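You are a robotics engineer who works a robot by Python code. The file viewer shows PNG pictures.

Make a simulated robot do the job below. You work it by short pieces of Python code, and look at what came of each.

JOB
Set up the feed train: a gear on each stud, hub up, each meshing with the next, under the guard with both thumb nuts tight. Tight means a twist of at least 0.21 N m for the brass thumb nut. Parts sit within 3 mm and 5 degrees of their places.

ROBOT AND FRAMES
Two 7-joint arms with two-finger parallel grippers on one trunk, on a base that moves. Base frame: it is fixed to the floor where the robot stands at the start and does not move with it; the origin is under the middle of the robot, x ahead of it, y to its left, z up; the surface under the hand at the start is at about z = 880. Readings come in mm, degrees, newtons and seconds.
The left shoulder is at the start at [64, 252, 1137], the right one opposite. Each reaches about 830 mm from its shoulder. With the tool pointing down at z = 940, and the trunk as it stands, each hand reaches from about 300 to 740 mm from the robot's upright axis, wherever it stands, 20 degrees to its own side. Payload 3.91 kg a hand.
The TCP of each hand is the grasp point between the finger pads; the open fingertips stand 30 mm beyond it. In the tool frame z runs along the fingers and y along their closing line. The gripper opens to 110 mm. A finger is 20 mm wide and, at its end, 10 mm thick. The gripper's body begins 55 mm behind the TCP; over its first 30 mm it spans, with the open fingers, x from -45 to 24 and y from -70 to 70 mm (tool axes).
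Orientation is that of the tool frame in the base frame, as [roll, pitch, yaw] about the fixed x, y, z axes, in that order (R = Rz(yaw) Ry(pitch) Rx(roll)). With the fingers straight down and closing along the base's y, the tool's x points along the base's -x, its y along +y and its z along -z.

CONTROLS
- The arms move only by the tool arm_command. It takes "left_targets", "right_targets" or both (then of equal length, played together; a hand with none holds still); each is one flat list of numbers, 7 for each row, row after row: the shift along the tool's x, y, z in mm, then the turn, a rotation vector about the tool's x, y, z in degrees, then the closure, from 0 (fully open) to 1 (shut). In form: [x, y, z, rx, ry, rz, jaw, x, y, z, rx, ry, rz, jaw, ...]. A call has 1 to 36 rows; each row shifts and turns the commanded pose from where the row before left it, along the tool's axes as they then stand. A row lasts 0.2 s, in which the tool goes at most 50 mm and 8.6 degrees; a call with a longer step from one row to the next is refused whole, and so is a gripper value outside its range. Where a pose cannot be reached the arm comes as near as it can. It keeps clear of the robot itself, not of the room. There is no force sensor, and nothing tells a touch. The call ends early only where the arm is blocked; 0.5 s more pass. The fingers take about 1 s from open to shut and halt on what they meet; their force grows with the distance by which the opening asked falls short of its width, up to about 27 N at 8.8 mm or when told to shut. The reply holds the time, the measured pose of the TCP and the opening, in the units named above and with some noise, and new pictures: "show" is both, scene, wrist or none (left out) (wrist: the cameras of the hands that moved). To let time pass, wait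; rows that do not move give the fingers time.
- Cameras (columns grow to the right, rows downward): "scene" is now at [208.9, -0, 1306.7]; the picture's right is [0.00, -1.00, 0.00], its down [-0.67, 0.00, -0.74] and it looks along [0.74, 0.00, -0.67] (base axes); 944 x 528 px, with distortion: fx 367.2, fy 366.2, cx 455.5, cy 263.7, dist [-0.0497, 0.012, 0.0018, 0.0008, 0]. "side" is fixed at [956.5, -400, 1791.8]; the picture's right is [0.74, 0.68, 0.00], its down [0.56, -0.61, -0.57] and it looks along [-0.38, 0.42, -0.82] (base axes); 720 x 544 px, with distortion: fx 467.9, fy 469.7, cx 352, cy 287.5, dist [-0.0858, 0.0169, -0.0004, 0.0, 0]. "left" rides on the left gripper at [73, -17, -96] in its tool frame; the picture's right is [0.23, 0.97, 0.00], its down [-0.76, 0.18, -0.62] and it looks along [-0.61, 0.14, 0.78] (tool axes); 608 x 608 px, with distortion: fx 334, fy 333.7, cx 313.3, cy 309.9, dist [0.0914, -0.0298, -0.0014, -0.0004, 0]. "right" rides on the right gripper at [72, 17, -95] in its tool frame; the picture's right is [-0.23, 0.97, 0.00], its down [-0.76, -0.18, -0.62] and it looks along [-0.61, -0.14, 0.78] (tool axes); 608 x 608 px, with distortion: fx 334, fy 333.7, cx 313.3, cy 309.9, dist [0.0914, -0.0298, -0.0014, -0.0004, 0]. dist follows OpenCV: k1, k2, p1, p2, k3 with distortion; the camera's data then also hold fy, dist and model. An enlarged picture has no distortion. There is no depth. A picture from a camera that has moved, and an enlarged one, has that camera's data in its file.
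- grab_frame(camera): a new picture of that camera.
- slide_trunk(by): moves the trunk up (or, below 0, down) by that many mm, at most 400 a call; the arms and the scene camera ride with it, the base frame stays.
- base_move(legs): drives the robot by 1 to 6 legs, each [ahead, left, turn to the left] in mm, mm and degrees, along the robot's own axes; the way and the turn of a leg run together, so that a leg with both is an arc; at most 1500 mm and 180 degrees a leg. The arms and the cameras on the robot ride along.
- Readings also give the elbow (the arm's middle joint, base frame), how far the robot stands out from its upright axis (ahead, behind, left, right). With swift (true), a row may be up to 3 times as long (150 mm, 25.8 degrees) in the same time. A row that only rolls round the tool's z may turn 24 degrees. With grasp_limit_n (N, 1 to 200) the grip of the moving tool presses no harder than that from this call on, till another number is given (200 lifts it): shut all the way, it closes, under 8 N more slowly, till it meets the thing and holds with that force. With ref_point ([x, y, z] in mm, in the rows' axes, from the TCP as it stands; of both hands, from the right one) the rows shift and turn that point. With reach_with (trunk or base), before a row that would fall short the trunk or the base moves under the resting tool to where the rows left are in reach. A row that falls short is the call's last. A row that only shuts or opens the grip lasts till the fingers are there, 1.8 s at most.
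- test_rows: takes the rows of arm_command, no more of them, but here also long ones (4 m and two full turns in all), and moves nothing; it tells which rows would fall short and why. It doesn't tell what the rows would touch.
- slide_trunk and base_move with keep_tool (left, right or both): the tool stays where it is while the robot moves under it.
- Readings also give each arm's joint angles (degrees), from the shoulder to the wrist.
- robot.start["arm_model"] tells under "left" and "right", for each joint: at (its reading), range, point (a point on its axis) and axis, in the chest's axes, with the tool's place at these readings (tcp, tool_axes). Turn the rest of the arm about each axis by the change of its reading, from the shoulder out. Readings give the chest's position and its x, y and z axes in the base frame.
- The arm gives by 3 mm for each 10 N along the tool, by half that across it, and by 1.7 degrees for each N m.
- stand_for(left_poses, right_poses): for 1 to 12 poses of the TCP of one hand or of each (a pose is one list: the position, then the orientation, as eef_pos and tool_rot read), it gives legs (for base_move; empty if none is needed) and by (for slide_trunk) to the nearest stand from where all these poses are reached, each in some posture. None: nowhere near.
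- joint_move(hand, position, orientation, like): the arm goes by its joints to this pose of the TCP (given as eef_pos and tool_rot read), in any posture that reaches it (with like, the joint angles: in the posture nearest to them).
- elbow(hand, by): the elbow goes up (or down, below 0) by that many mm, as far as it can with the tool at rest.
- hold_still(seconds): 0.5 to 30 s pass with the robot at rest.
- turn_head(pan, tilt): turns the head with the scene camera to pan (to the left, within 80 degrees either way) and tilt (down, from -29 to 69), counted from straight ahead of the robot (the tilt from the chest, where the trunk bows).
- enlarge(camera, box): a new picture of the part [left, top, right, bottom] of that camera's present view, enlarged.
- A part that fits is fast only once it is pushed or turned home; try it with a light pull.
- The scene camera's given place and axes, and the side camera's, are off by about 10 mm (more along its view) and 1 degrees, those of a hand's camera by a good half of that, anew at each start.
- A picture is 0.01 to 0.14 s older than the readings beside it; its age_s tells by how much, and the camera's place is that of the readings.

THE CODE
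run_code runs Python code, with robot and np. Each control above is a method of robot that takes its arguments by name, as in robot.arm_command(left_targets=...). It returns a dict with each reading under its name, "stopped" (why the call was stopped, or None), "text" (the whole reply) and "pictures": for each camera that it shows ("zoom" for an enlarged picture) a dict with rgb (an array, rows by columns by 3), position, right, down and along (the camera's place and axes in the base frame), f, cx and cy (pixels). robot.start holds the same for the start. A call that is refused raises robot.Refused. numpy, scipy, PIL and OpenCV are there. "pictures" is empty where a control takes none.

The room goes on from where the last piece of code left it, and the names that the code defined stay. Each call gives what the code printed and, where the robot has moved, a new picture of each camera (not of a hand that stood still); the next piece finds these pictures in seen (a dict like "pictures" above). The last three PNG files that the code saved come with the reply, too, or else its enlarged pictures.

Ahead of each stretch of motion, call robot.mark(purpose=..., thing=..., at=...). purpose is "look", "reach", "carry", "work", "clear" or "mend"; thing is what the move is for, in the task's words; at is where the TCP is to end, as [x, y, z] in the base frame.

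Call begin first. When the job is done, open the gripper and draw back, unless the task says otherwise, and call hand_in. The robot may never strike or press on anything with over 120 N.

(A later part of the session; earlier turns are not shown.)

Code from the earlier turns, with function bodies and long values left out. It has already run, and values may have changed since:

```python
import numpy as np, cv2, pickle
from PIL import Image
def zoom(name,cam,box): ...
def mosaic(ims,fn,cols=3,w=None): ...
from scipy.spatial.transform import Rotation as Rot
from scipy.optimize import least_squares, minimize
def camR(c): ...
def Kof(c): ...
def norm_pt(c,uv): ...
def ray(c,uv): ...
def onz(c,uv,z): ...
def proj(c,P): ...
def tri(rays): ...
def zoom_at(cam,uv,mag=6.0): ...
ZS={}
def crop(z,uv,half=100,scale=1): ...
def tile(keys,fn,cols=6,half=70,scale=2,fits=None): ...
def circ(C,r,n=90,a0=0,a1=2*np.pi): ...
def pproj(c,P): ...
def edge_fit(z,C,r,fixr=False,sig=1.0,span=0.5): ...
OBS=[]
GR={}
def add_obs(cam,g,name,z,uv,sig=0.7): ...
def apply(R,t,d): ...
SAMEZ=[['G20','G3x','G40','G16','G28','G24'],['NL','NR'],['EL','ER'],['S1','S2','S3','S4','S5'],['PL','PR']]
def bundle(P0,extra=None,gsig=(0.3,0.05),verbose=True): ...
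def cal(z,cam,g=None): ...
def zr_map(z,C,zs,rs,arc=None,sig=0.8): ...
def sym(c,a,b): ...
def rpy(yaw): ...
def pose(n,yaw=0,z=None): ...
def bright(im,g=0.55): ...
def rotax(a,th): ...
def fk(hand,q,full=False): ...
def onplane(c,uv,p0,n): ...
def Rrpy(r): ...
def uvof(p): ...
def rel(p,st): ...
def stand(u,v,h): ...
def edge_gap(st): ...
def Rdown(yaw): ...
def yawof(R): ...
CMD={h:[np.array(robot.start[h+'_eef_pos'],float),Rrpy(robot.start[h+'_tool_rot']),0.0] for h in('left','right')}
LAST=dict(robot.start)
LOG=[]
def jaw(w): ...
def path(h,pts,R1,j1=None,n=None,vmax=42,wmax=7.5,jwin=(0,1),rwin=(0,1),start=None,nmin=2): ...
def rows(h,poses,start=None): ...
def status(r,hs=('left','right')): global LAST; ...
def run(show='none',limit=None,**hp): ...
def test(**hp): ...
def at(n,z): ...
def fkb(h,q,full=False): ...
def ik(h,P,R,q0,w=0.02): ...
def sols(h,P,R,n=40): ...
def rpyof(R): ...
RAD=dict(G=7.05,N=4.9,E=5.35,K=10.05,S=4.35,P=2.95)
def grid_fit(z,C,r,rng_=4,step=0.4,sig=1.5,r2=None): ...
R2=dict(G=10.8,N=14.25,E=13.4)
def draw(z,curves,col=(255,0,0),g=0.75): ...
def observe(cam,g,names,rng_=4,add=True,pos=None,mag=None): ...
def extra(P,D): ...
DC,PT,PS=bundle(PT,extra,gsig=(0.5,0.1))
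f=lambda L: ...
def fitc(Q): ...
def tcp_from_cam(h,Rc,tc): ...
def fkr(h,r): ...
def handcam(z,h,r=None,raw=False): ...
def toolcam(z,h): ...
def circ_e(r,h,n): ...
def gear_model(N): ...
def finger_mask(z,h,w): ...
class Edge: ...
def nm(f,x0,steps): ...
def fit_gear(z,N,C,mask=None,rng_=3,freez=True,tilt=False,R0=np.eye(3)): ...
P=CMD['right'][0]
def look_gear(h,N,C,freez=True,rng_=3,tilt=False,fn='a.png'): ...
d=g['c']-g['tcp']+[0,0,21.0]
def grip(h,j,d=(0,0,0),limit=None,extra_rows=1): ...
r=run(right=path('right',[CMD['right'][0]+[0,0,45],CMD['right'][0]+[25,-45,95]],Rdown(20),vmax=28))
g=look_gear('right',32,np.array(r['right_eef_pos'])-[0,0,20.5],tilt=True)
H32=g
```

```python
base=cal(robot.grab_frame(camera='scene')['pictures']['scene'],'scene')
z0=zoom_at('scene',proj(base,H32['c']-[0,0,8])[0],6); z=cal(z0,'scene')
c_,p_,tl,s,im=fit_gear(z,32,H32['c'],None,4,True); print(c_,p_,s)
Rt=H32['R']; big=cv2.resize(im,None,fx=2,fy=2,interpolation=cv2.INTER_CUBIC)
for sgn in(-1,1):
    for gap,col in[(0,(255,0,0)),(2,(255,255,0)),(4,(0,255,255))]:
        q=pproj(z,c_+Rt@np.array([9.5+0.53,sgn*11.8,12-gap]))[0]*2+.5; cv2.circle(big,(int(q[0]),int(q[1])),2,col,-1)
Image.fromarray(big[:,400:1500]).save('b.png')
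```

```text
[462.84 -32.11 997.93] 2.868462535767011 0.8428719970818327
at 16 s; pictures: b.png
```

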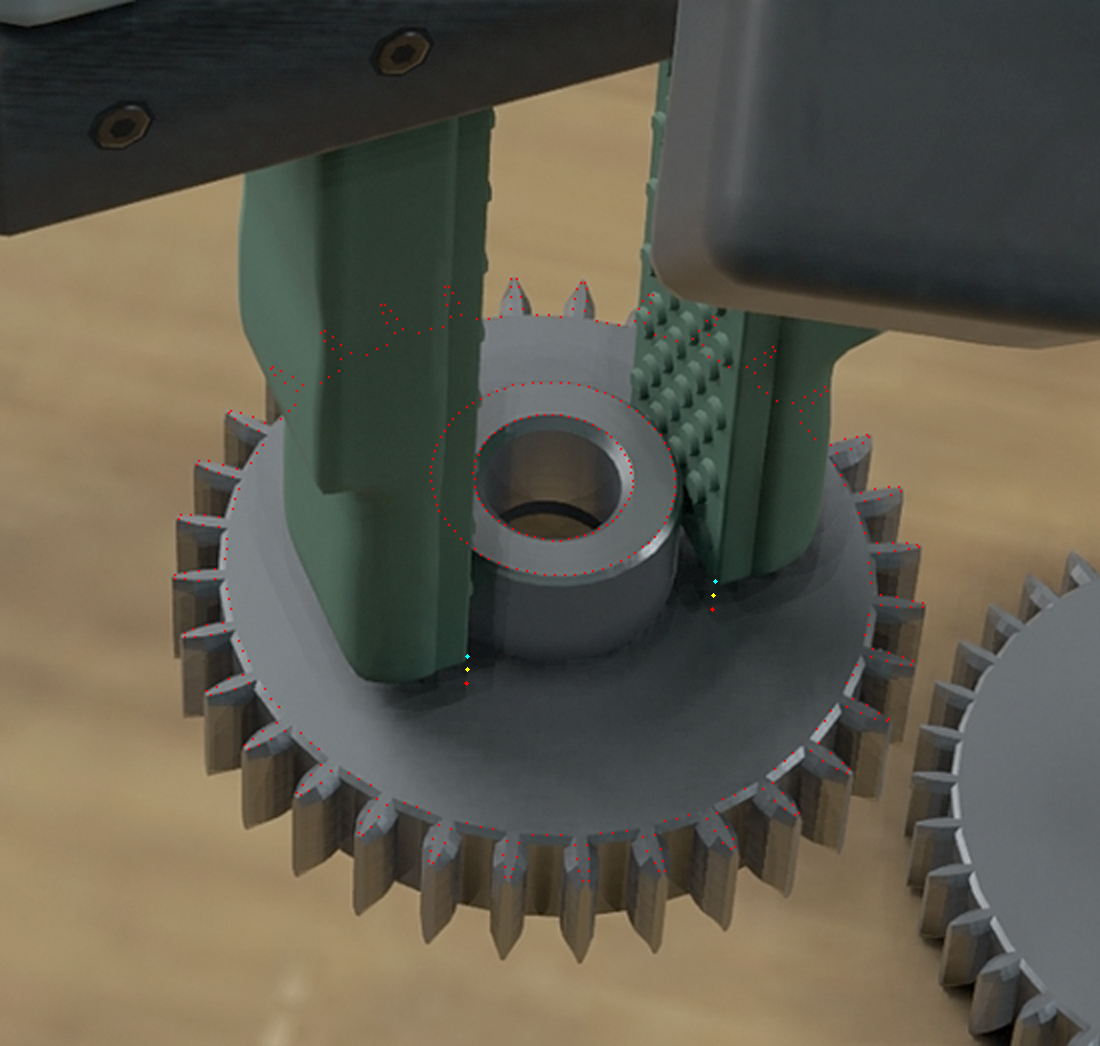

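```python
def getcam(z,cam,raw=False):
    return handcam(z,cam,raw=raw) if cam in('left','right') else (z if raw else cal(z,cam))
def observe(cam,g,names,rng_=4,add=True,pos=None,mag=None):
    base=getcam(robot.grab_frame(camera=cam)['pictures'][cam],cam); ims=[]; out={}
    for n in names:
        C=(pos or {}).get(n,PT.get(n)); uv=proj(base,C)[0]
        dist=(C-base['position'])@base['along']; m=mag or float(np.clip(dist/30,3,6))
        z0=zoom_at(cam,uv,m); z=getcam(z0,cam); ZS[cam,g,n]=z0
        C1=grid_fit(z,C,RAD[n[0]],rng_,r2=R2.get(n[0])); C2,r2,s=edge_fit(z,C1,RAD[n[0]],span=0.3)
        print(cam,n,C2,'d',(C2-C)[:2],'r %.2f s %.2f'%(r2,s)); out[n]=(C2,r2,pproj(z,C2)[0],z)
        if add: add_obs(cam,g,n,getcam(z0,cam,True),pproj(z,C2)[0],0.7*max(1,z['f']/dist/6))
        im=draw(z,[circ(C2,r2,24)]); h=int(np.clip(z['f']/dist*r2*2.6,50,300))
        c=cv2.resize(crop({'rgb':im},pproj(z,C2)[0],h),(300,300),interpolation=cv2.INTER_AREA); cv2.putText(c,cam[:2]+':'+n,(2,14),0,0.5,(255,255,0),1); ims.append(c)
    return ims,out
for h,g_,rr,key in [('left',0,robot.start,('left','G20')),('right',0,robot.start,('right','G40')),('left',1,LOG[1],('left',1,'G20')),('right',1,LOG[1],('right',1,'G40'))]:
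    zz=handcam(ZS[key],h,rr,raw=True); GR[h,g_]=(camR(zz),zz['position'])
i1,o=observe('right',3,['G40','ER','K','S4','S2'],5); mosaic(i1,'b.png',5)
```

```text
right G40 [ 501.32 -120.83  902.97] d [ 0.58 -0.04] r 7.10 s 1.13
right ER [549.87  85.4  886.09] d [ 0.71 -0.87] r 5.36 s 1.90
right K [576.06 222.42 907.18] d [ 0.69 -1.33] r 9.97 s 1.66
right S4 [ 664.3  -269.91  936.8 ] d [ 0.32 -0.11] r 4.45 s 1.55
right S2 [ 675.56 -200.33  936.83] d [-7.72 -1.06] r 0.00 s 2.05
at 16 s; pictures: b.png
```

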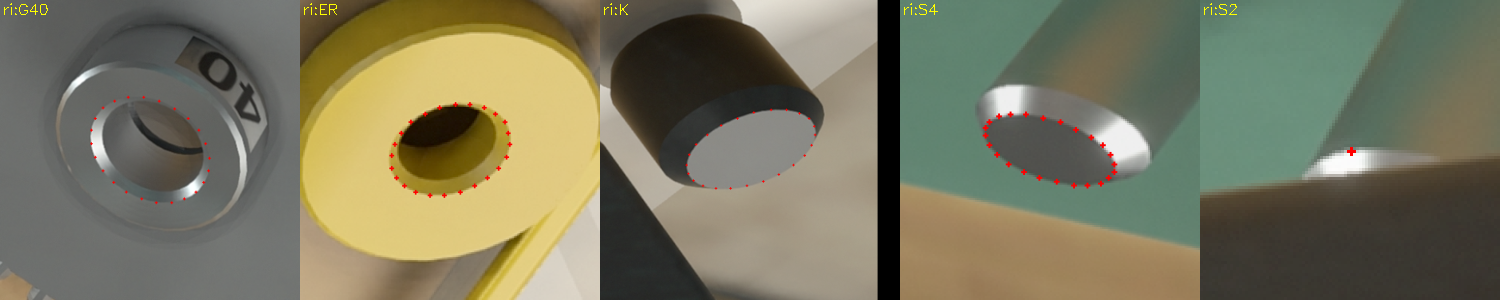

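```python
OBS[:]=[o for o in OBS if o[:3]!=('right',3,'S2')]
keep=dict(PT); DC,PT2,PS=bundle(PT,extra,gsig=(0.8,0.1)); PT.update(PT2)
g=look_gear('left',20,PT['G20'])
d=g['c']-g['tcp']+[0,0,20.5]; print(d)
robot.mark(purpose='reach',thing='gear 20',at=[float(x) for x in g['c']+[0,0,20.5]])
def descend(h,d,w,R=None,slow=30,vfast=22,vslow=9):
    P,R0,j0=CMD[h]; R=R0 if R is None else R; L=-d[2]; zs=[]; zc=0; v=0
    while zc<L-1e-6:
        rem=L-zc; v=min(v+vfast/2,vfast,max(2.5,min(vfast,rem*0.38+1.5))); zc=min(L,zc+v); zs.append(zc)
    rv=Rot.from_matrix(R0.T@R).as_rotvec(); out=[]
    for zc in zs:
        u=min(1,zc/(0.6*L)); out.append([P+[d[0]*u,d[1]*u,-zc],R0@Rot.from_rotvec(rv*u).as_matrix(),j0 if w is None else j0+(jaw(w)-j0)*min(1,zc/(0.7*L))])
    return out
r=run(left=descend('left',d,42))
g=look_gear('left',20,g['c'])
```

```text
rms 0.266251054193878 worst [(('side', 0, 'ER'), [-0.3, 1.0]), (('side', 0, 'EL'), [-0.4, -0.8]), (('scene', 0, 'G40'), [-0.6, 0.7]), (('scene', 0, 'EL'), [-0.1, -0.6])]
scene [ 8.56 -1.06 15.63 -0.11  0.19  0.  ] sd [1.13 1.04 1.45 0.11 0.13 0.12]
side [ -3.21   0.21 -10.09  -0.39   0.49   0.31] sd [1.83 1.74 2.06 0.07 0.07 0.09]
left [ 0.58 -0.19  8.41  0.51  0.13  0.11] sd [0.67 0.53 1.16 0.12 0.16 0.1 ]
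right [  0.57  -2.65 -13.39   0.43   0.17   0.69] sd [0.56 0.51 1.23 0.11 0.11 0.09]
EL [602.14 361.92 885.78] sd [1.04 0.87 1.28]
ER [549.31  86.34 885.85] sd [0.93 0.65 1.28]
G16 [758.65 216.07 902.81] sd [1.2  0.91 1.28]
G20 [434.82 389.47 902.84] sd [0.88 0.79 1.28]
G24 [752.62  17.59 902.8 ] sd [1.24 0.9  1.28]
G28 [876.84 206.91 902.85] sd [1.4  1.08 1.28]
G3xold [362.79  51.82 902.83] sd [0.8  0.59 1.28]
G40 [ 501.04 -120.76  902.83] sd [1.   0.77 1.28]
K [575.33 223.86 907.06] sd [0.94 0.69 1.26]
NL [788.8  306.38 893.61] sd [1.28 1.01 1.29]
NR [ 341.62 -223.98  893.6 ] sd [1.03 0.92 1.29]
PL [ 722.87 -100.01  958.81] sd [1.25 0.93 1.26]
PR [ 646.48 -369.85  958.81] sd [1.43 1.22 1.26]
S1 [ 714.18 -156.88  936.69] sd [1.27 0.98 1.28]
S2 [ 683.69 -199.09  936.7 ] sd [1.28 1.   1.28]
S3 [ 701.74 -239.35  936.69] sd [1.32 1.06 1.28]
S4 [ 664.47 -269.66  936.67] sd [1.32 1.09 1.28]
S5 [ 672.78 -321.07  936.67] sd [1.38 1.16 1.28]
left gear 20 [434.   388.69 905.18] phase 8.23 tilt [0 0] score 1.11 | tcp [434.51 387.75 995.74] yaw 0.13 gear-tcp [ -0.51   0.94 -90.56] in tool [ 0.78  1.17 90.55]
[ -0.51   0.94 -70.06]
left t 17.3 [432.9 388.7 925. ] err [-1.31  0.01  0.06] roterr [-0.2 -0.1  0.2] yaw 0.2 w 42.0 [92.8, 73.5, -66.6, 114.9, 84.3, -93.0, 40.0]
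chest [45.6, 0.0, 1148.1] [0.8944, 0.0, -0.4473] base [-1.0, -0.6, -0.1]
left gear 20 [433.86 388.63 904.03] phase 8.27 tilt [0 0] score 1.14 | tcp [433.23 388.68 925.05] yaw 0.19 gear-tcp [  0.62  -0.05 -21.01] in tool [-0.58  0.   21.02]
at 17 s; pictures: scene, left, side, a.png
```

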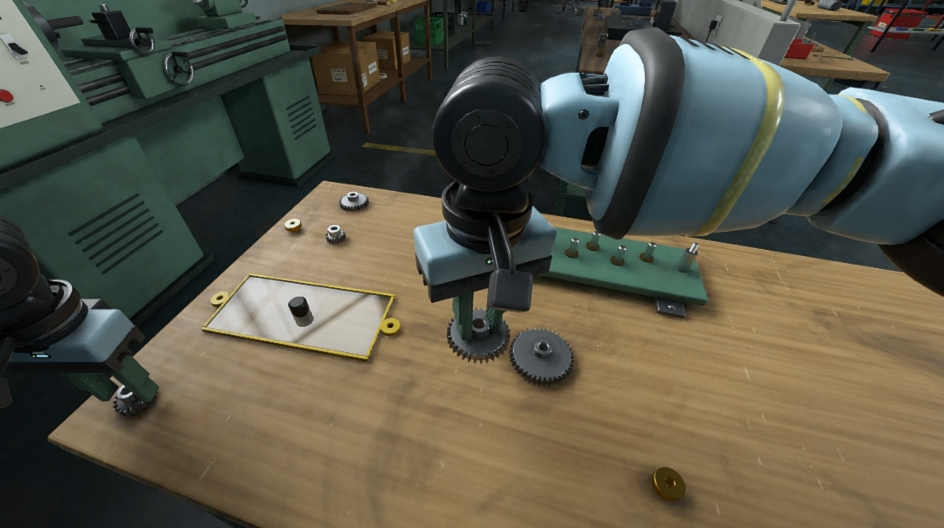

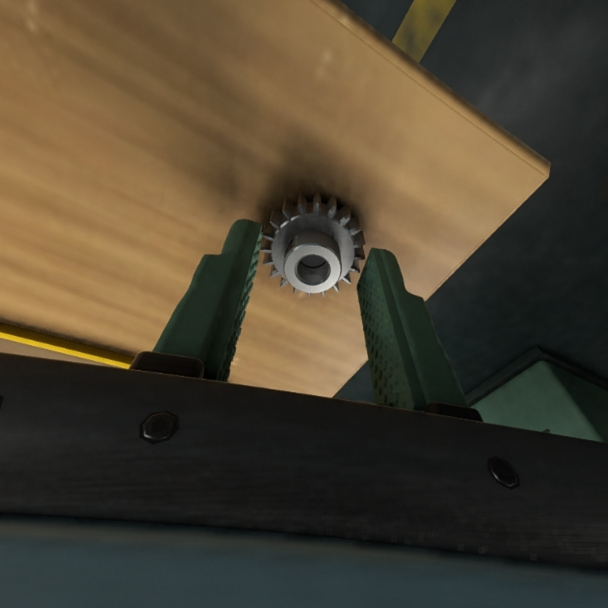

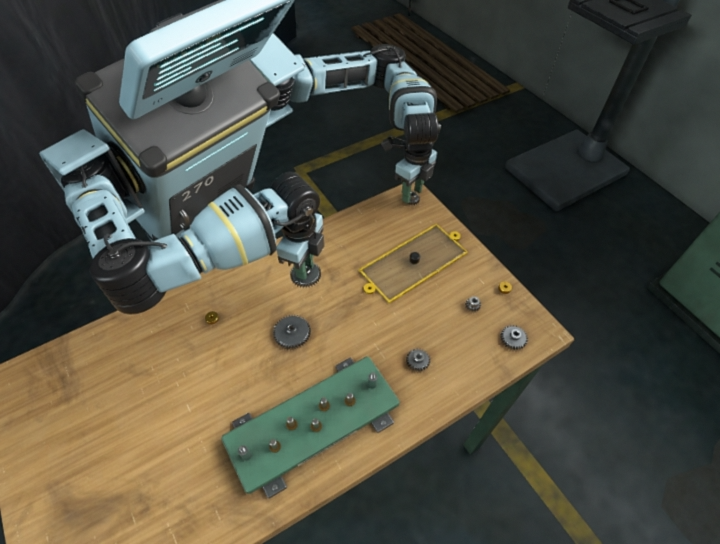

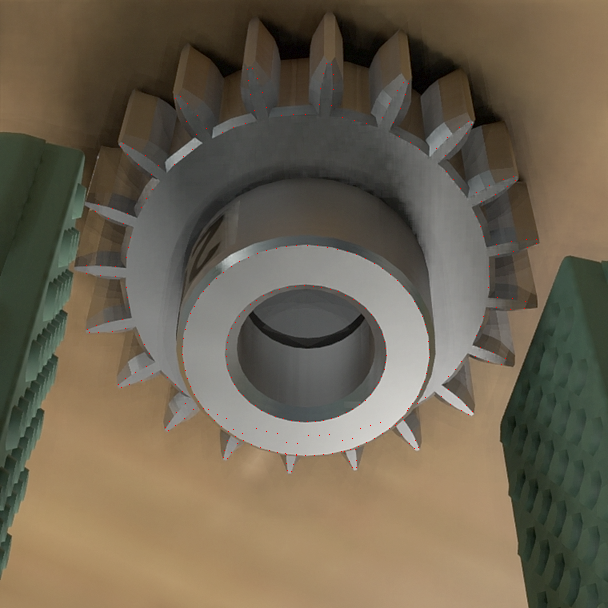

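```python
r=grip('left',1.0,(0.4,0,-0.5),extra_rows=2)
assert 18<r['left_width']<26
robot.mark(purpose='carry',thing='gear 20',at=[float(x) for x in at('S5',958)])
r=run(left=path('left',[CMD['left'][0]+[0,0,45],CMD['left'][0]+[10,-45,95]],Rdown(0),vmax=28))
H20=look_gear('left',20,np.array(r['left_eef_pos'])-[0,0,20.5],tilt=True)
i1,o=observe('left',3,['EL'],4); mosaic(i1,'b.png',1)
print(LAST['stands out'])
```

```text
left t 18.5 [432.9 387.8 925.8] err [-1.71 -0.89  1.36] roterr [-0.2 -0.1  0.2] yaw 0.2 w 22.2 [92.7, 73.4, -66.6, 114.8, 84.3, -93.0, 40.0]
chest [45.7, 0.0, 1148.1] [0.8944, 0.0, -0.4473] base [-1.0, -0.6, -0.1]
left t 20.2 [ 442.7  344.5 1018.5] err [-1.91  0.81 -0.94] roterr [-0.2 -0.   0.1] yaw 0.1 w 22.2 [106.9, 65.6, -64.0, 114.4, 93.2, -106.8, 48.4]
chest [46.8, -0.0, 1143.3] [0.8909, 0.0, -0.4542] base [-1.0, -0.6, -0.1]
left gear 20 [443.38 343.91 997.87] phase 8.23 tilt [ 0.42 -0.29] score 1.08 | tcp [ 442.91  344.32 1018.84] yaw 0.11 gear-tcp [  0.47  -0.41 -20.97] in tool [-0.46 -0.36 20.97]
left EL [600.   361.26 885.78] d [-2.14 -0.66] r 5.35 s 1.66
[511.0, 292.0, 619.0, 386.0]
at 20 s; pictures: scene, left, side, a.png, b.png
```

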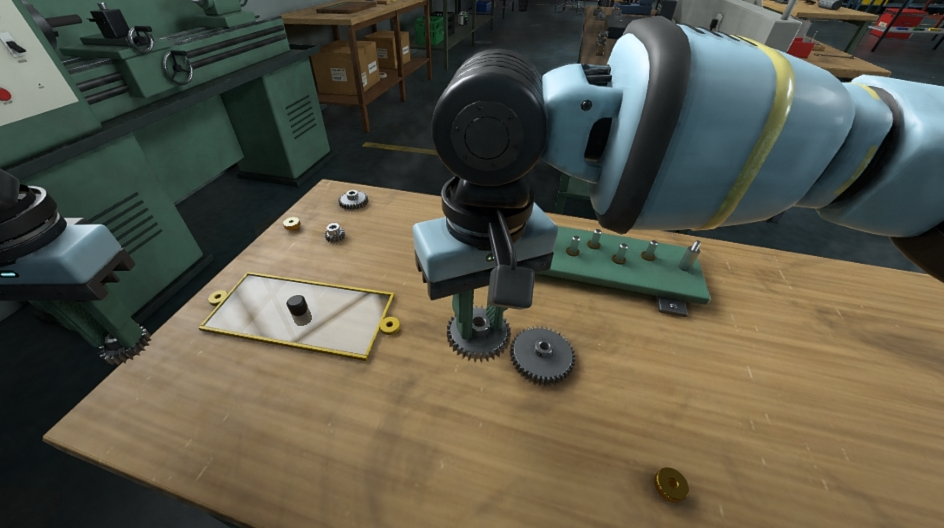

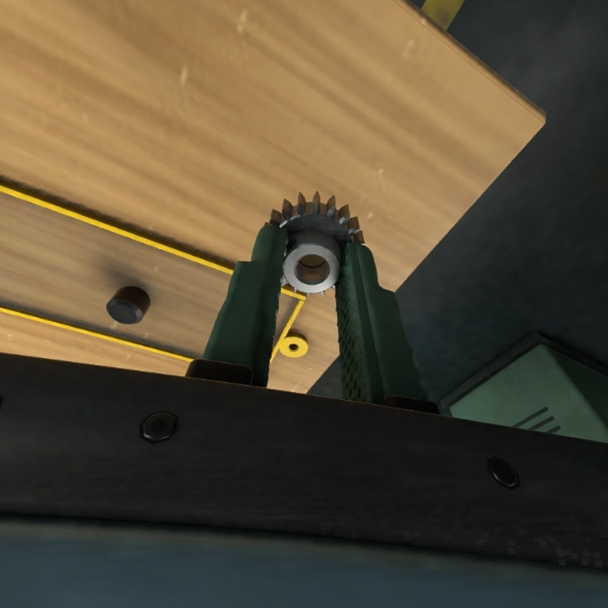

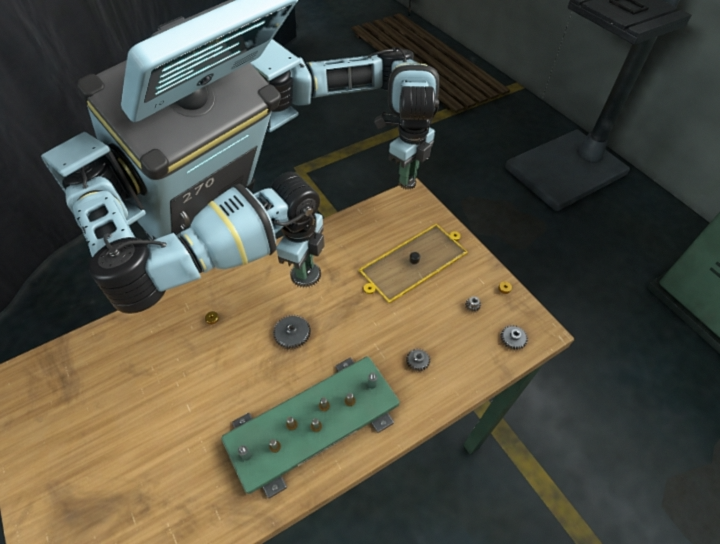

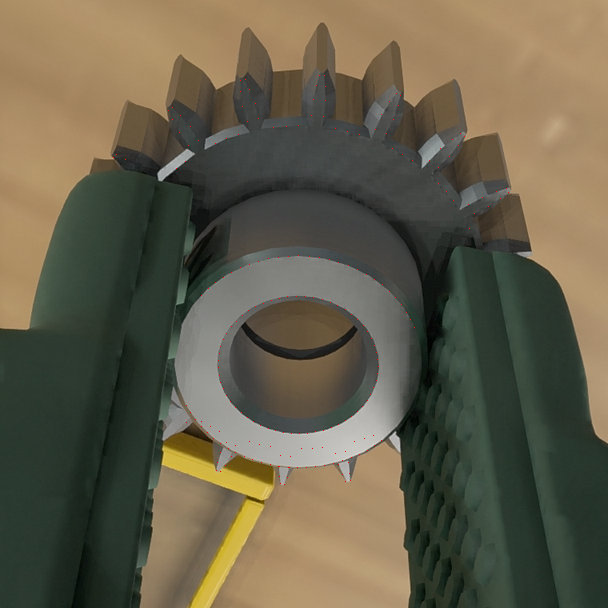

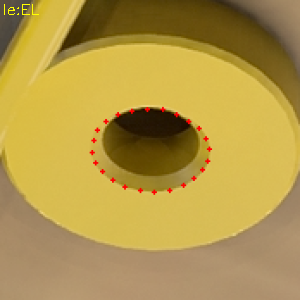

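```python
robot.mark(purpose='carry',thing='gear 32',at=[float(x) for x in at('S4',958)])
pre=dict(LAST)
r=robot.base_move(legs=[[125.0,-16.0,-25.9]]); LOG.append(r); LAST=r; print(r['text'])
b0=np.array(pre['robot x, y, heading']); b1=np.array(r['robot x, y, heading']); Rz=Rot.from_euler('z',b1[2]-b0[2],degrees=True).as_matrix()
for h in CMD:
    CMD[h][0]=Rz@(CMD[h][0]-np.r_[b0[:2],0])+np.r_[b1[:2],0]; CMD[h][1]=Rz@CMD[h][1]
status(r); print('gap',edge_gap(b1))
```

```text
time: 22.2
left_eef_pos: [670.2, 69.4, 1020.2]
left_tool_rot: [-179.7, 0.0, 153.9]
left_width: 22.2
left_joint angles: [106.8, 65.6, -64.0, 114.4, 93.2, -106.8, 48.4]
left_elbow: [561.4, 346.7, 1119.5]
right_eef_pos: [521.9, -276.2, 1018.2]
right_tool_rot: [-179.9, 0.0, 173.7]
right_width: 22.3
right_joint angles: [128.4, 18.6, -91.1, 99.1, 101.1, -90.9, 60.4]
right_elbow: [318.6, -508.4, 1196.0]
trunk travel left (down, up): [-398.0, 116.0]
robot x, y, heading: [119.4, -45.5, -26.3]
stands out: [511.0, 291.0, 619.0, 386.0]
chest position: [160.7, -64.7, 1142.5]
chest axes: [[0.7995, -0.3925, -0.4547], [0.4407, 0.8977, 0.0], [0.4081, -0.2004, 0.8907]]
head pan, tilt: [0.0, 42.1]
left t 22.2 [ 670.2   69.4 1020.2] err [-1.04  2.72  0.76] roterr [-0.27  0.13  0.1 ] yaw -26.1 w 22.2 [106.8, 65.6, -64.0, 114.4, 93.2, -106.8, 48.4]
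right t 22.2 [ 521.9 -276.2 1018.2] err [ 0.15  1.16 -0.76] roterr [-0.1   0.01 -0.1 ] yaw -6.3 w 22.3 [128.4, 18.6, -91.1, 99.1, 101.1, -90.9, 60.4]
chest [160.7, -64.7, 1142.5] [0.7995, -0.3925, -0.4547] base [119.4, -45.5, -26.3]
gap 36.99737451118938
at 22 s; pictures: scene, right, left, side
```

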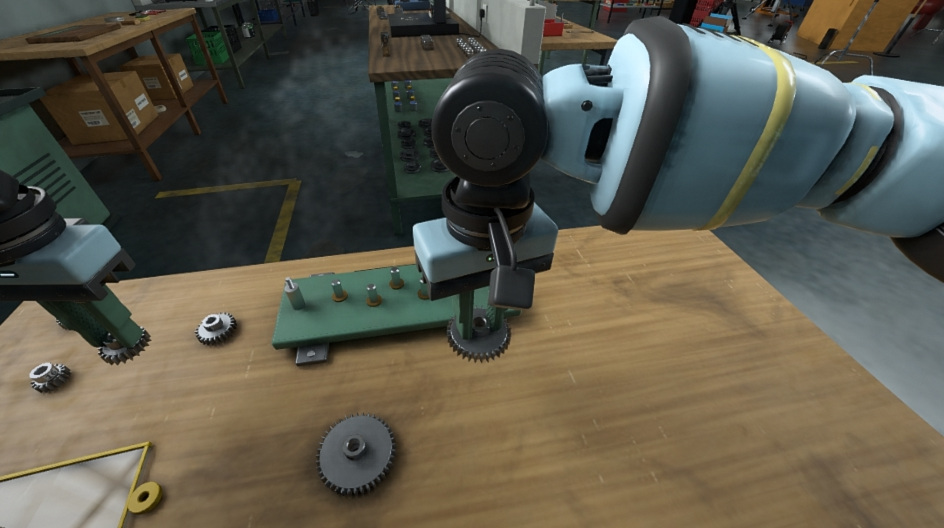

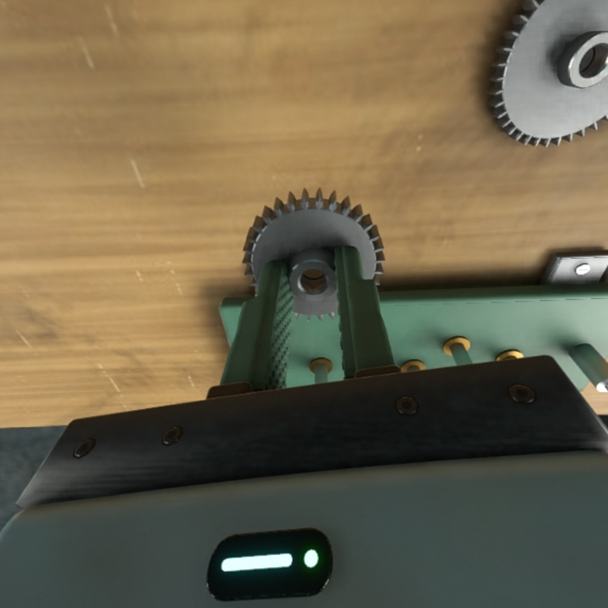

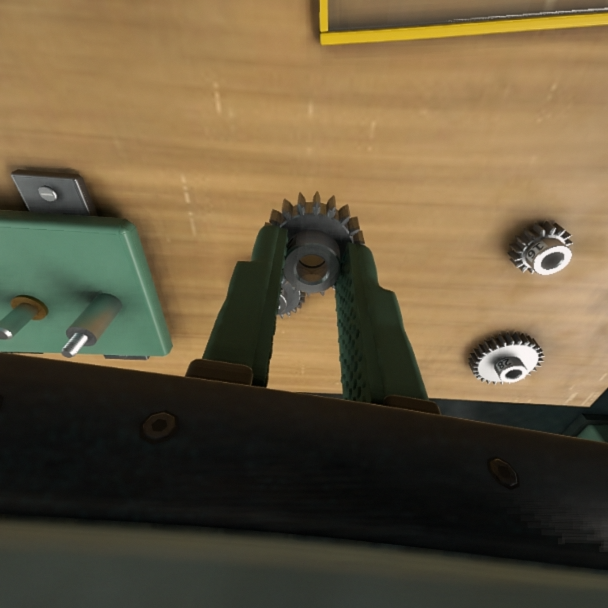

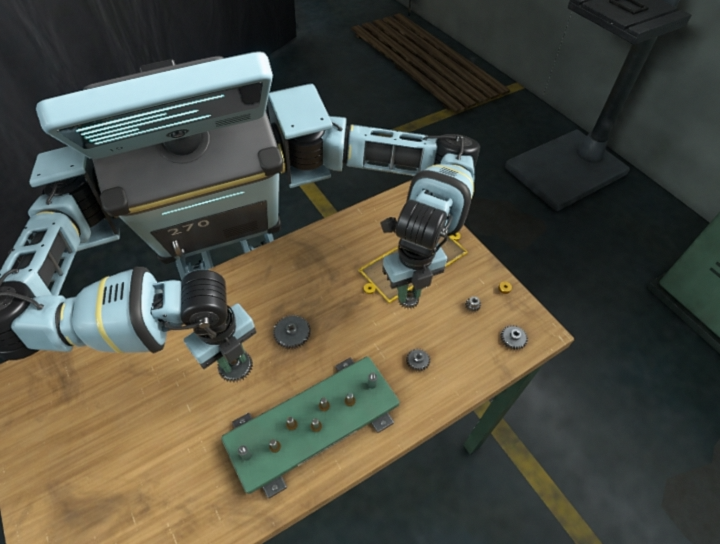

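```python
i1,o=observe('scene',4,['G40','G24','G16','ER','PL','S1','S2','S3'],6)
i2,o=observe('left',4,['G16','G28','PL','S1'],6)
i3,o=observe('right',4,['G40'],6)
mosaic(i1+i2+i3,'b.png',5)
```

```text
scene G40 [ 500.02 -120.78  902.83] d [-1.02 -0.02] r 7.10 s 1.30
scene G24 [751.42  17.5  902.8 ] d [-1.21 -0.09] r 7.07 s 2.43
scene G16 [757.67 216.18 902.81] d [-0.98  0.12] r 7.07 s 2.37
scene ER [548.34  86.34 885.85] d [-0.97  0.01] r 5.36 s 1.88
scene PL [ 716.06 -101.04  958.81] d [-6.81 -1.02] r 3.14 s 1.22
scene S1 [ 710.17 -157.73  936.69] d [-4.01 -0.85] r 4.43 s 0.98
scene S2 [ 682.79 -199.04  936.7 ] d [-0.9   0.05] r 4.48 s 1.13
scene S3 [ 700.78 -239.23  936.69] d [-0.96  0.12] r 4.44 s 1.36
left G16 [759.49 216.06 902.81] d [ 0.85 -0.01] r 7.13 s 2.15
left G28 [878.97 206.89 902.85] d [ 2.13 -0.02] r 7.14 s 2.44
left PL [ 723.41 -102.1   958.81] d [ 0.55 -2.09] r 2.97 s 1.37
left S1 [ 714.77 -152.76  936.69] d [0.6  4.12] r 1.89 s 1.47
right G40 [ 501.18 -120.53  902.83] d [0.14 0.23] r 7.11 s 1.83
at 22 s; pictures: b.png
```

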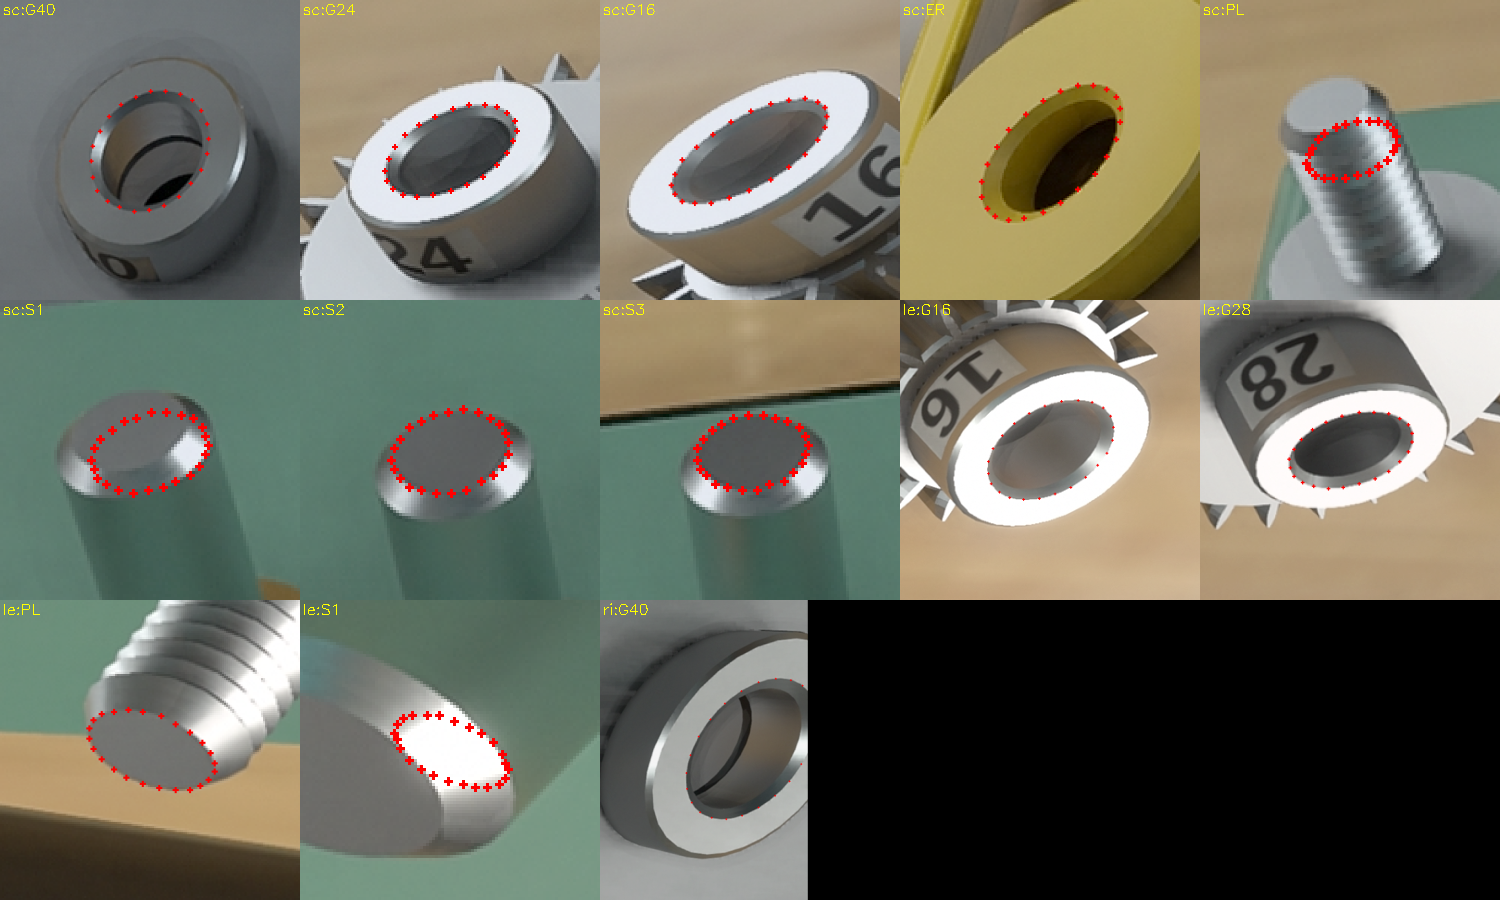

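```python
OBS[:]=[o for o in OBS if o[:3] not in [('scene',4,'PL'),('scene',4,'S1'),('left',4,'S1')]]
DC,PT2,PS=bundle(PT,extra,gsig=(0.8,0.1)); PT.update(PT2)
ZST=PT['S4'][2]
robot.mark(purpose='carry',thing='gear 32',at=[float(x) for x in at('S4',ZST+21)])
tg=at('S4',ZST+12+45.75)+[-0.5,0,0]
p=path('right',[tg+[0,0,22],tg],Rdown(-10),vmax=30); test(right=p+[[tg-[0,0,42],Rdown(-10),1]])
r=run(right=p)
```

```text
rms 0.27463587092769726 worst [(('side', 0, 'ER'), [-0.2, 1.0]), (('side', 0, 'EL'), [-0.5, -0.9]), (('scene', 0, 'G40'), [-0.6, 0.8]), (('left', 0, 'G20'), [0.0, -0.6])]
scene [ 8.31 -1.29 15.39 -0.13  0.15 -0.01] sd [0.84 0.88 1.23 0.09 0.1  0.09]
side [ -3.78  -0.16 -10.01  -0.38   0.49   0.28] sd [1.42 1.58 1.57 0.06 0.06 0.07]
left [ 0.92 -0.15  8.44  0.51  0.22  0.14] sd [0.58 0.49 1.12 0.11 0.13 0.08]
right [  0.61  -2.72 -13.79   0.44   0.2    0.68] sd [0.52 0.5  1.1  0.11 0.09 0.07]
EL [601.85 361.48 886.18] sd [0.95 0.72 1.14]
ER [548.99  86.07 886.26] sd [0.79 0.54 1.14]
G16 [758.24 215.65 903.25] sd [1.01 0.72 1.13]
G20 [434.66 389.1  903.26] sd [0.84 0.69 1.13]
G24 [752.14  17.21 903.23] sd [0.98 0.69 1.13]
G28 [876.51 206.4  903.3 ] sd [1.16 0.84 1.13]
G3xold [362.49  51.68 903.26] sd [0.68 0.5  1.13]
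G40 [ 500.61 -120.92  903.27] sd [0.77 0.58 1.13]
K [575.05 223.56 907.42] sd [0.84 0.58 1.13]
NL [788.44 305.89 894.03] sd [1.1  0.8  1.15]
NR [ 341.2  -224.05  894.03] sd [0.77 0.67 1.15]
PL [ 722.4  -100.29  959.28] sd [0.95 0.72 1.11]
PR [ 645.91 -369.99  959.28] sd [1.04 0.91 1.12]
S1 [ 713.68 -157.13  937.2 ] sd [0.96 0.74 1.13]
S2 [ 683.2  -199.31  937.22] sd [0.95 0.75 1.13]
S3 [ 701.23 -239.56  937.21] sd [0.97 0.8  1.13]
S4 [ 663.94 -269.86  937.19] sd [0.97 0.81 1.13]
S5 [ 672.23 -321.27  937.19] sd [1.   0.86 1.13]
every row is in reach
right t 24.5 [ 662.1 -268.   993.8] err [-1.34  1.86 -1.14] roterr [-0.28  0.15  0.1 ] yaw -9.9 w 22.3 [124.2, -3.7, -93.2, 52.9, 97.8, -91.6, 40.2]
chest [162.5, -64.4, 1143.5] [0.799, -0.3925, -0.4555] base [119.5, -45.6, -26.4]
at 24 s; pictures: scene, right, side
```

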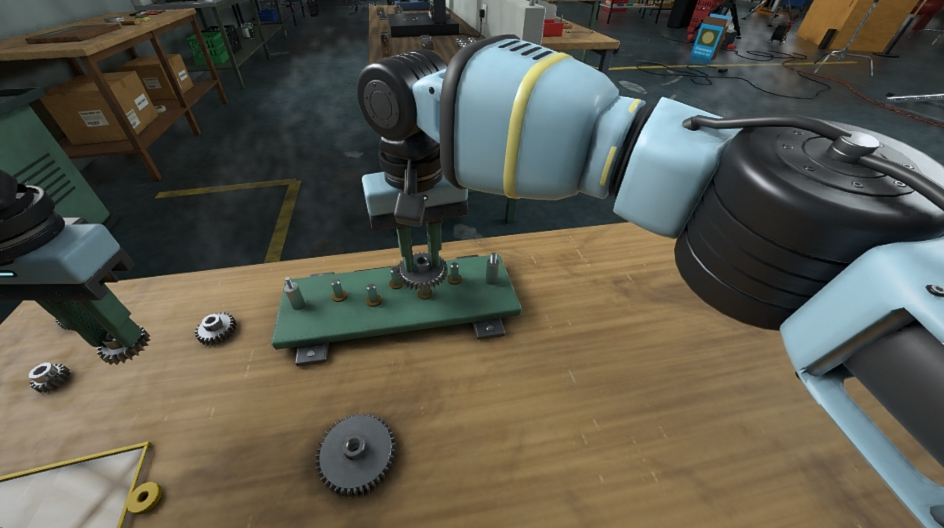

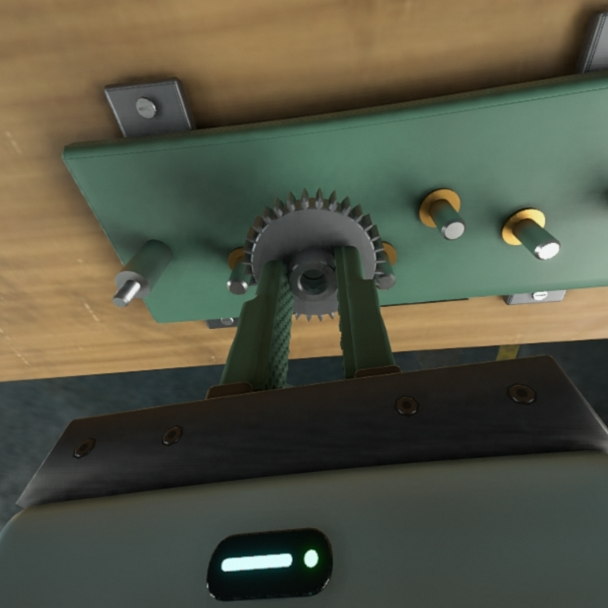

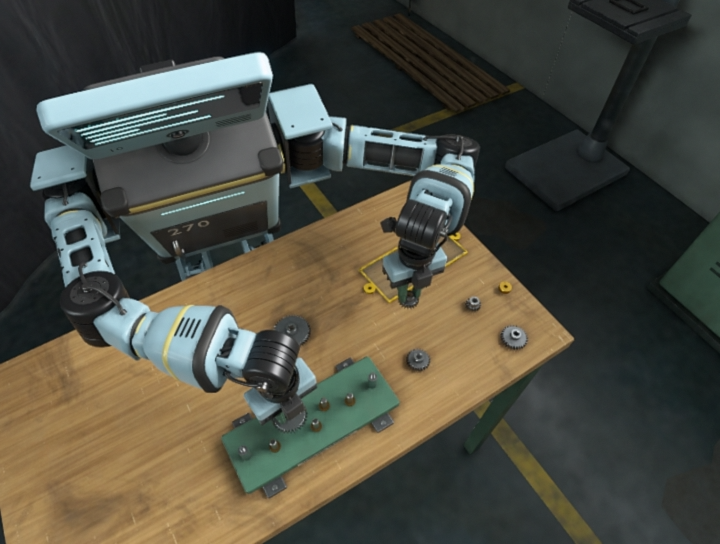

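```python
i1,o=observe('right',5,['S1','S2','S3','S5','PR'],3.2); mosaic(i1,'b.png',5)
```

```text
right S1 [ 712.52 -157.3   937.2 ] d [-1.16 -0.16] r 4.51 s 2.03
right S2 [ 682.15 -199.33  937.22] d [-1.06 -0.02] r 4.50 s 1.92
right S3 [ 700.19 -239.44  937.21] d [-1.03  0.12] r 4.49 s 0.94
right S5 [ 671.35 -321.11  937.19] d [-0.88  0.16] r 4.48 s 1.15
right PR [ 644.98 -369.71  959.28] d [-0.93  0.27] r 2.97 s 1.19
at 24 s; pictures: b.png
```

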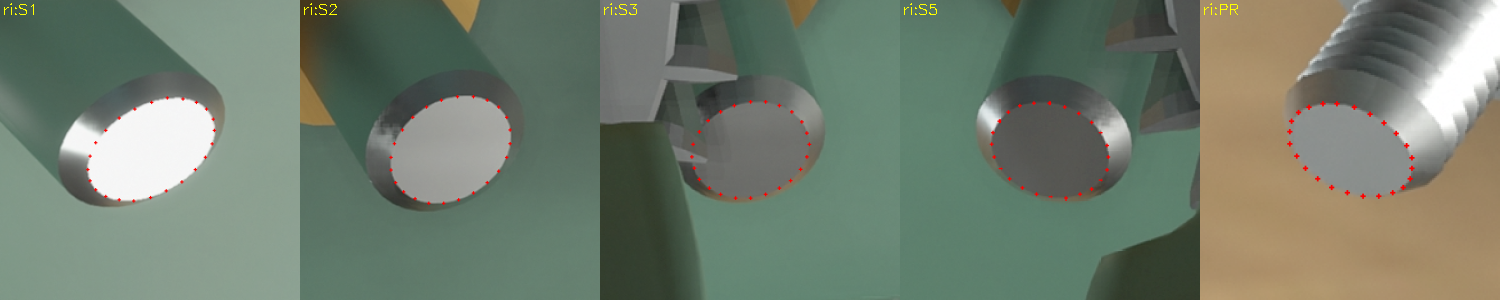

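```python
RAD['S']=4.5; RAD['P']=3.0
def localize(out,pos=None,sig=(1.5,0.12)):
    pos=pos or PT; z=list(out.values())[0][3]; R,t=camR(z),z['position']
    def res(d):
        R1,t1=apply(R,t,d); r=[]
        for n,(C,rr,uv,zz) in out.items():
            X=R1@(pos[n]-t1); r+=list(((X[:2]/X[2])-(uv-[zz['cx'],zz['cy']])/zz['f'])*X[2]/0.08)
        return np.r_[r,d[:3]/sig[0],d[3:]/sig[1]]
    s=least_squares(res,np.zeros(6),loss='soft_l1'); R1,t1=apply(R,t,s.x)
    print('loc shift',t1-t,'rot',s.x[3:],'res mm',(s.fun[:-6]*0.08).round(2))
    Q=R1.T@R   # maps the reading's world into the map
    return Q,t1-Q@t
def fix(g,L):
    Q,b=L; return dict(g,c=Q@g['c']+b,tcp=Q@g['tcp']+b,R=Q@g['R'],ph=g['ph']+np.degrees(Rot.from_matrix(Q).as_rotvec()[2]))
def fixcam(z,L):
    Q,b=L; z=dict(z); z['right'],z['down'],z['along']=camR(z)@Q.T; z['position']=Q@z['position']+b; return z
DC,PT2,PS=bundle(PT,extra,gsig=(0.8,0.1),verbose=False); PT.update(PT2); ZST=PT['S4'][2]
i1,o=observe('right',5,['S1','S2','S3','S5','PR'],2,add=False); L=localize(o)
g=fix(look_gear('right',32,np.array(LAST['right_eef_pos'])-[0,0,21.7],tilt=True),L)
def bottom(g): 
    ax=Rot.from_rotvec(np.radians([*g['tilt'],0])).as_matrix()[:,2]; return g['c']-24*ax
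print('bottom - stud',bottom(g)-PT['S4'],'top',g['c']-PT['S4'], ZST)
ff=lambda L:[tuple(float(x) for x in a) for a in L]
z=fixcam(handcam(zoom_at('right',(445,215),6),'right'),L)
print(ff(zr_map(z,PT['S2'],np.arange(903,914,0.1),np.arange(9.5,12.5,0.1))),ff(zr_map(z,PT['S2'],np.arange(933,938,0.1),np.arange(5.2,6.6,0.05))))
z2=fixcam(handcam(zoom_at('right',(140,272),6),'right'),L)
print(ff(zr_map(z2,PT['PR'],np.arange(940,948,0.1),np.arange(8,10,0.1),arc=np.pi)))
mosaic([bright(z['rgb']),bright(z2['rgb'])],'b.png',2)
```

```text
right S1 [ 712.61 -157.23  937.21] d [-0.79 -0.15] r 4.52 s 1.99
right S2 [ 682.21 -199.28  937.23] d [-0.7  -0.07] r 4.50 s 1.95
right S3 [ 700.25 -239.39  937.22] d [-0.69  0.04] r 4.49 s 0.95
right S5 [ 671.36 -321.04  937.21] d [-0.6   0.09] r 4.48 s 1.13
right PR [ 645.   -369.67  959.27] d [-0.57  0.16] r 2.97 s 1.17
loc shift [ 0.49 -0.1   0.24] rot [-0.01 -0.03 -0.03] res mm [ 0.01  0.    0.01  0.   -0.03  0.    0.01 -0.01  0.    0.01]
right gear 32 [ 662.12 -268.05  972.77] phase 6.76 tilt [-0.29 -0.01] score 0.80 | tcp [ 662.22 -267.94  993.9 ] yaw -9.92 gear-tcp [ -0.09  -0.12 -21.12] in tool [ 0.03 -0.02 21.12]
bottom - stud [-1.03  1.54 11.8 ] top [-1.03  1.66 35.8 ] 937.1986360180615
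[(909.3, 11.0, 1.84), (906.4, 11.0, 1.14), (904.0, 10.6, 0.83), (904.0, 10.2, 0.81), (903.1, 10.2, 0.78), (905.6, 12.0, 0.67)] [(935.7, 6.0, 0.84), (937.0, 5.9, 0.45), (933.2, 6.0, 0.4), (933.8, 6.0, 0.39), (937.9, 5.7, 0.38), (937.2, 5.4, 0.32)]
[(943.3, 9.0, 0.97), (942.1, 8.1, 0.51), (944.8, 8.0, 0.41), (947.7, 8.0, 0.37), (946.9, 8.0, 0.35), (946.2, 8.1, 0.35)]
at 24 s; pictures: a.png, b.png
```

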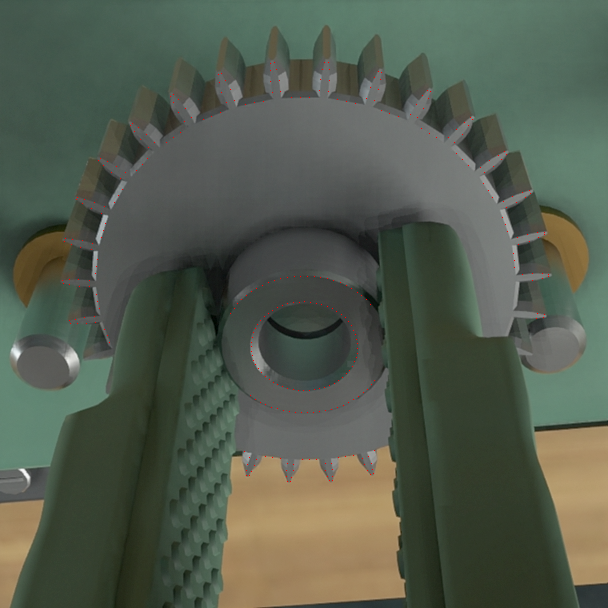

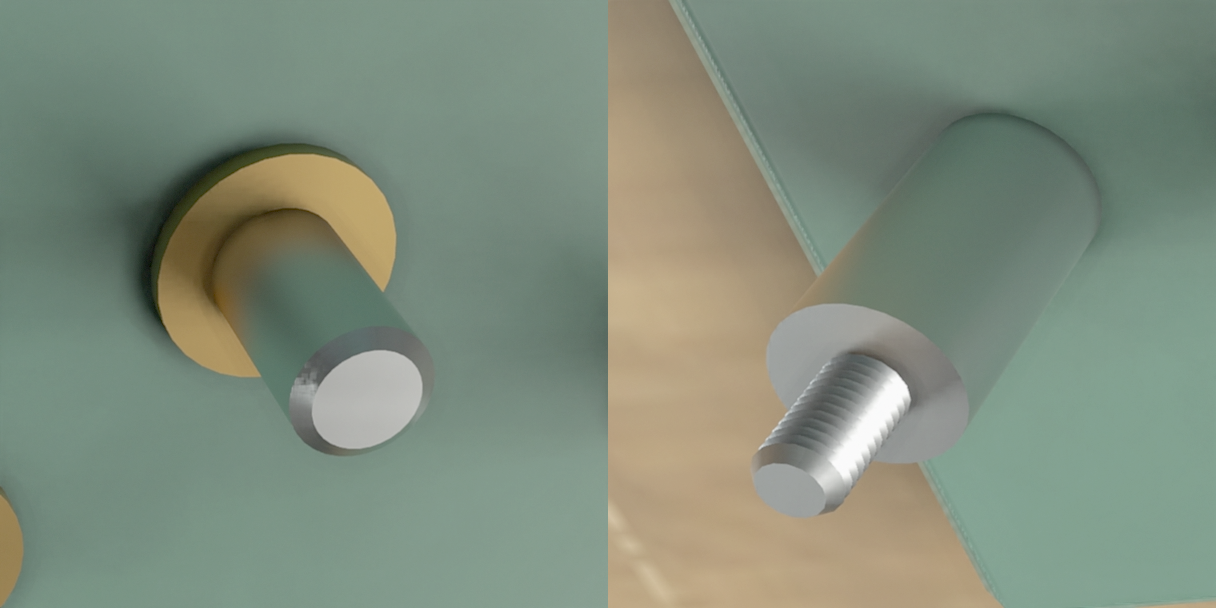

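```python
def lower(h,d,n=None,j=None,dyaw=0,vmax=6):
    P,R,j0=CMD[h]; d=np.array(d,float); n=n or max(2,int(np.ceil(abs(d[2])/vmax))+1); out=[]
    for k in range(1,n+1):
        u=k/n; s=u*u*(3-2*u)*0.5+0.5*u; w=min(1,u*1.5)
        out.append([P+[d[0]*w,d[1]*w,d[2]*s],Rot.from_euler('z',dyaw*w,degrees=True).as_matrix()@R,j0 if j is None else j0+(j-j0)*u])
    return out
r=run(right=lower('right',[1.1,-1.55,-10.0]))
i1,o=observe('right',6,['S1','S2','S5','PR'],2.4,add=False); L=localize(o); mosaic(i1,'b.png',5)
g=fix(look_gear('right',32,np.array(LAST['right_eef_pos'])-[0,0,21.5],tilt=True),L)
print('bottom - stud',bottom(g)-PT['S4'],'top',g['c']-PT['S4'])
```

```text
right t 25.4 [ 662.9 -270.3  985.1] err [-1.64  1.11  0.16] roterr [-0.28  0.15  0.1 ] yaw -9.9 w 22.3 [123.2, -3.7, -93.4, 52.6, 97.2, -91.0, 39.9]
chest [162.6, -64.4, 1143.5] [0.799, -0.3925, -0.4556] base [119.5, -45.6, -26.4]
right S1 [ 712.84 -156.82  937.21] d [-0.56  0.26] r 4.56 s 1.98
right S2 [ 682.21 -199.18  937.23] d [-0.7   0.03] r 4.53 s 2.01
right S5 [ 671.33 -321.74  937.21] d [-0.63 -0.6 ] r 4.51 s 1.20
right PR [ 644.84 -370.81  959.27] d [-0.72 -0.97] r 2.99 s 1.19
loc shift [ 1.15  0.14 -0.75] rot [-0.01  0.01 -0.03] res mm [-0.   -0.    0.01  0.01 -0.   -0.02  0.    0.01]
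right gear 32 [ 662.93 -270.1   964.01] phase 6.79 tilt [-0.23 -0.02] score 0.78 | tcp [ 663.04 -270.    985.11] yaw -9.91 gear-tcp [ -0.11  -0.1  -21.1 ] in tool [ 0.05 -0.02 21.1 ]
bottom - stud [ 0.4  -0.32  2.05] top [ 0.39 -0.23 26.05]
at 25 s; pictures: scene, right, side, b.png, a.png
```

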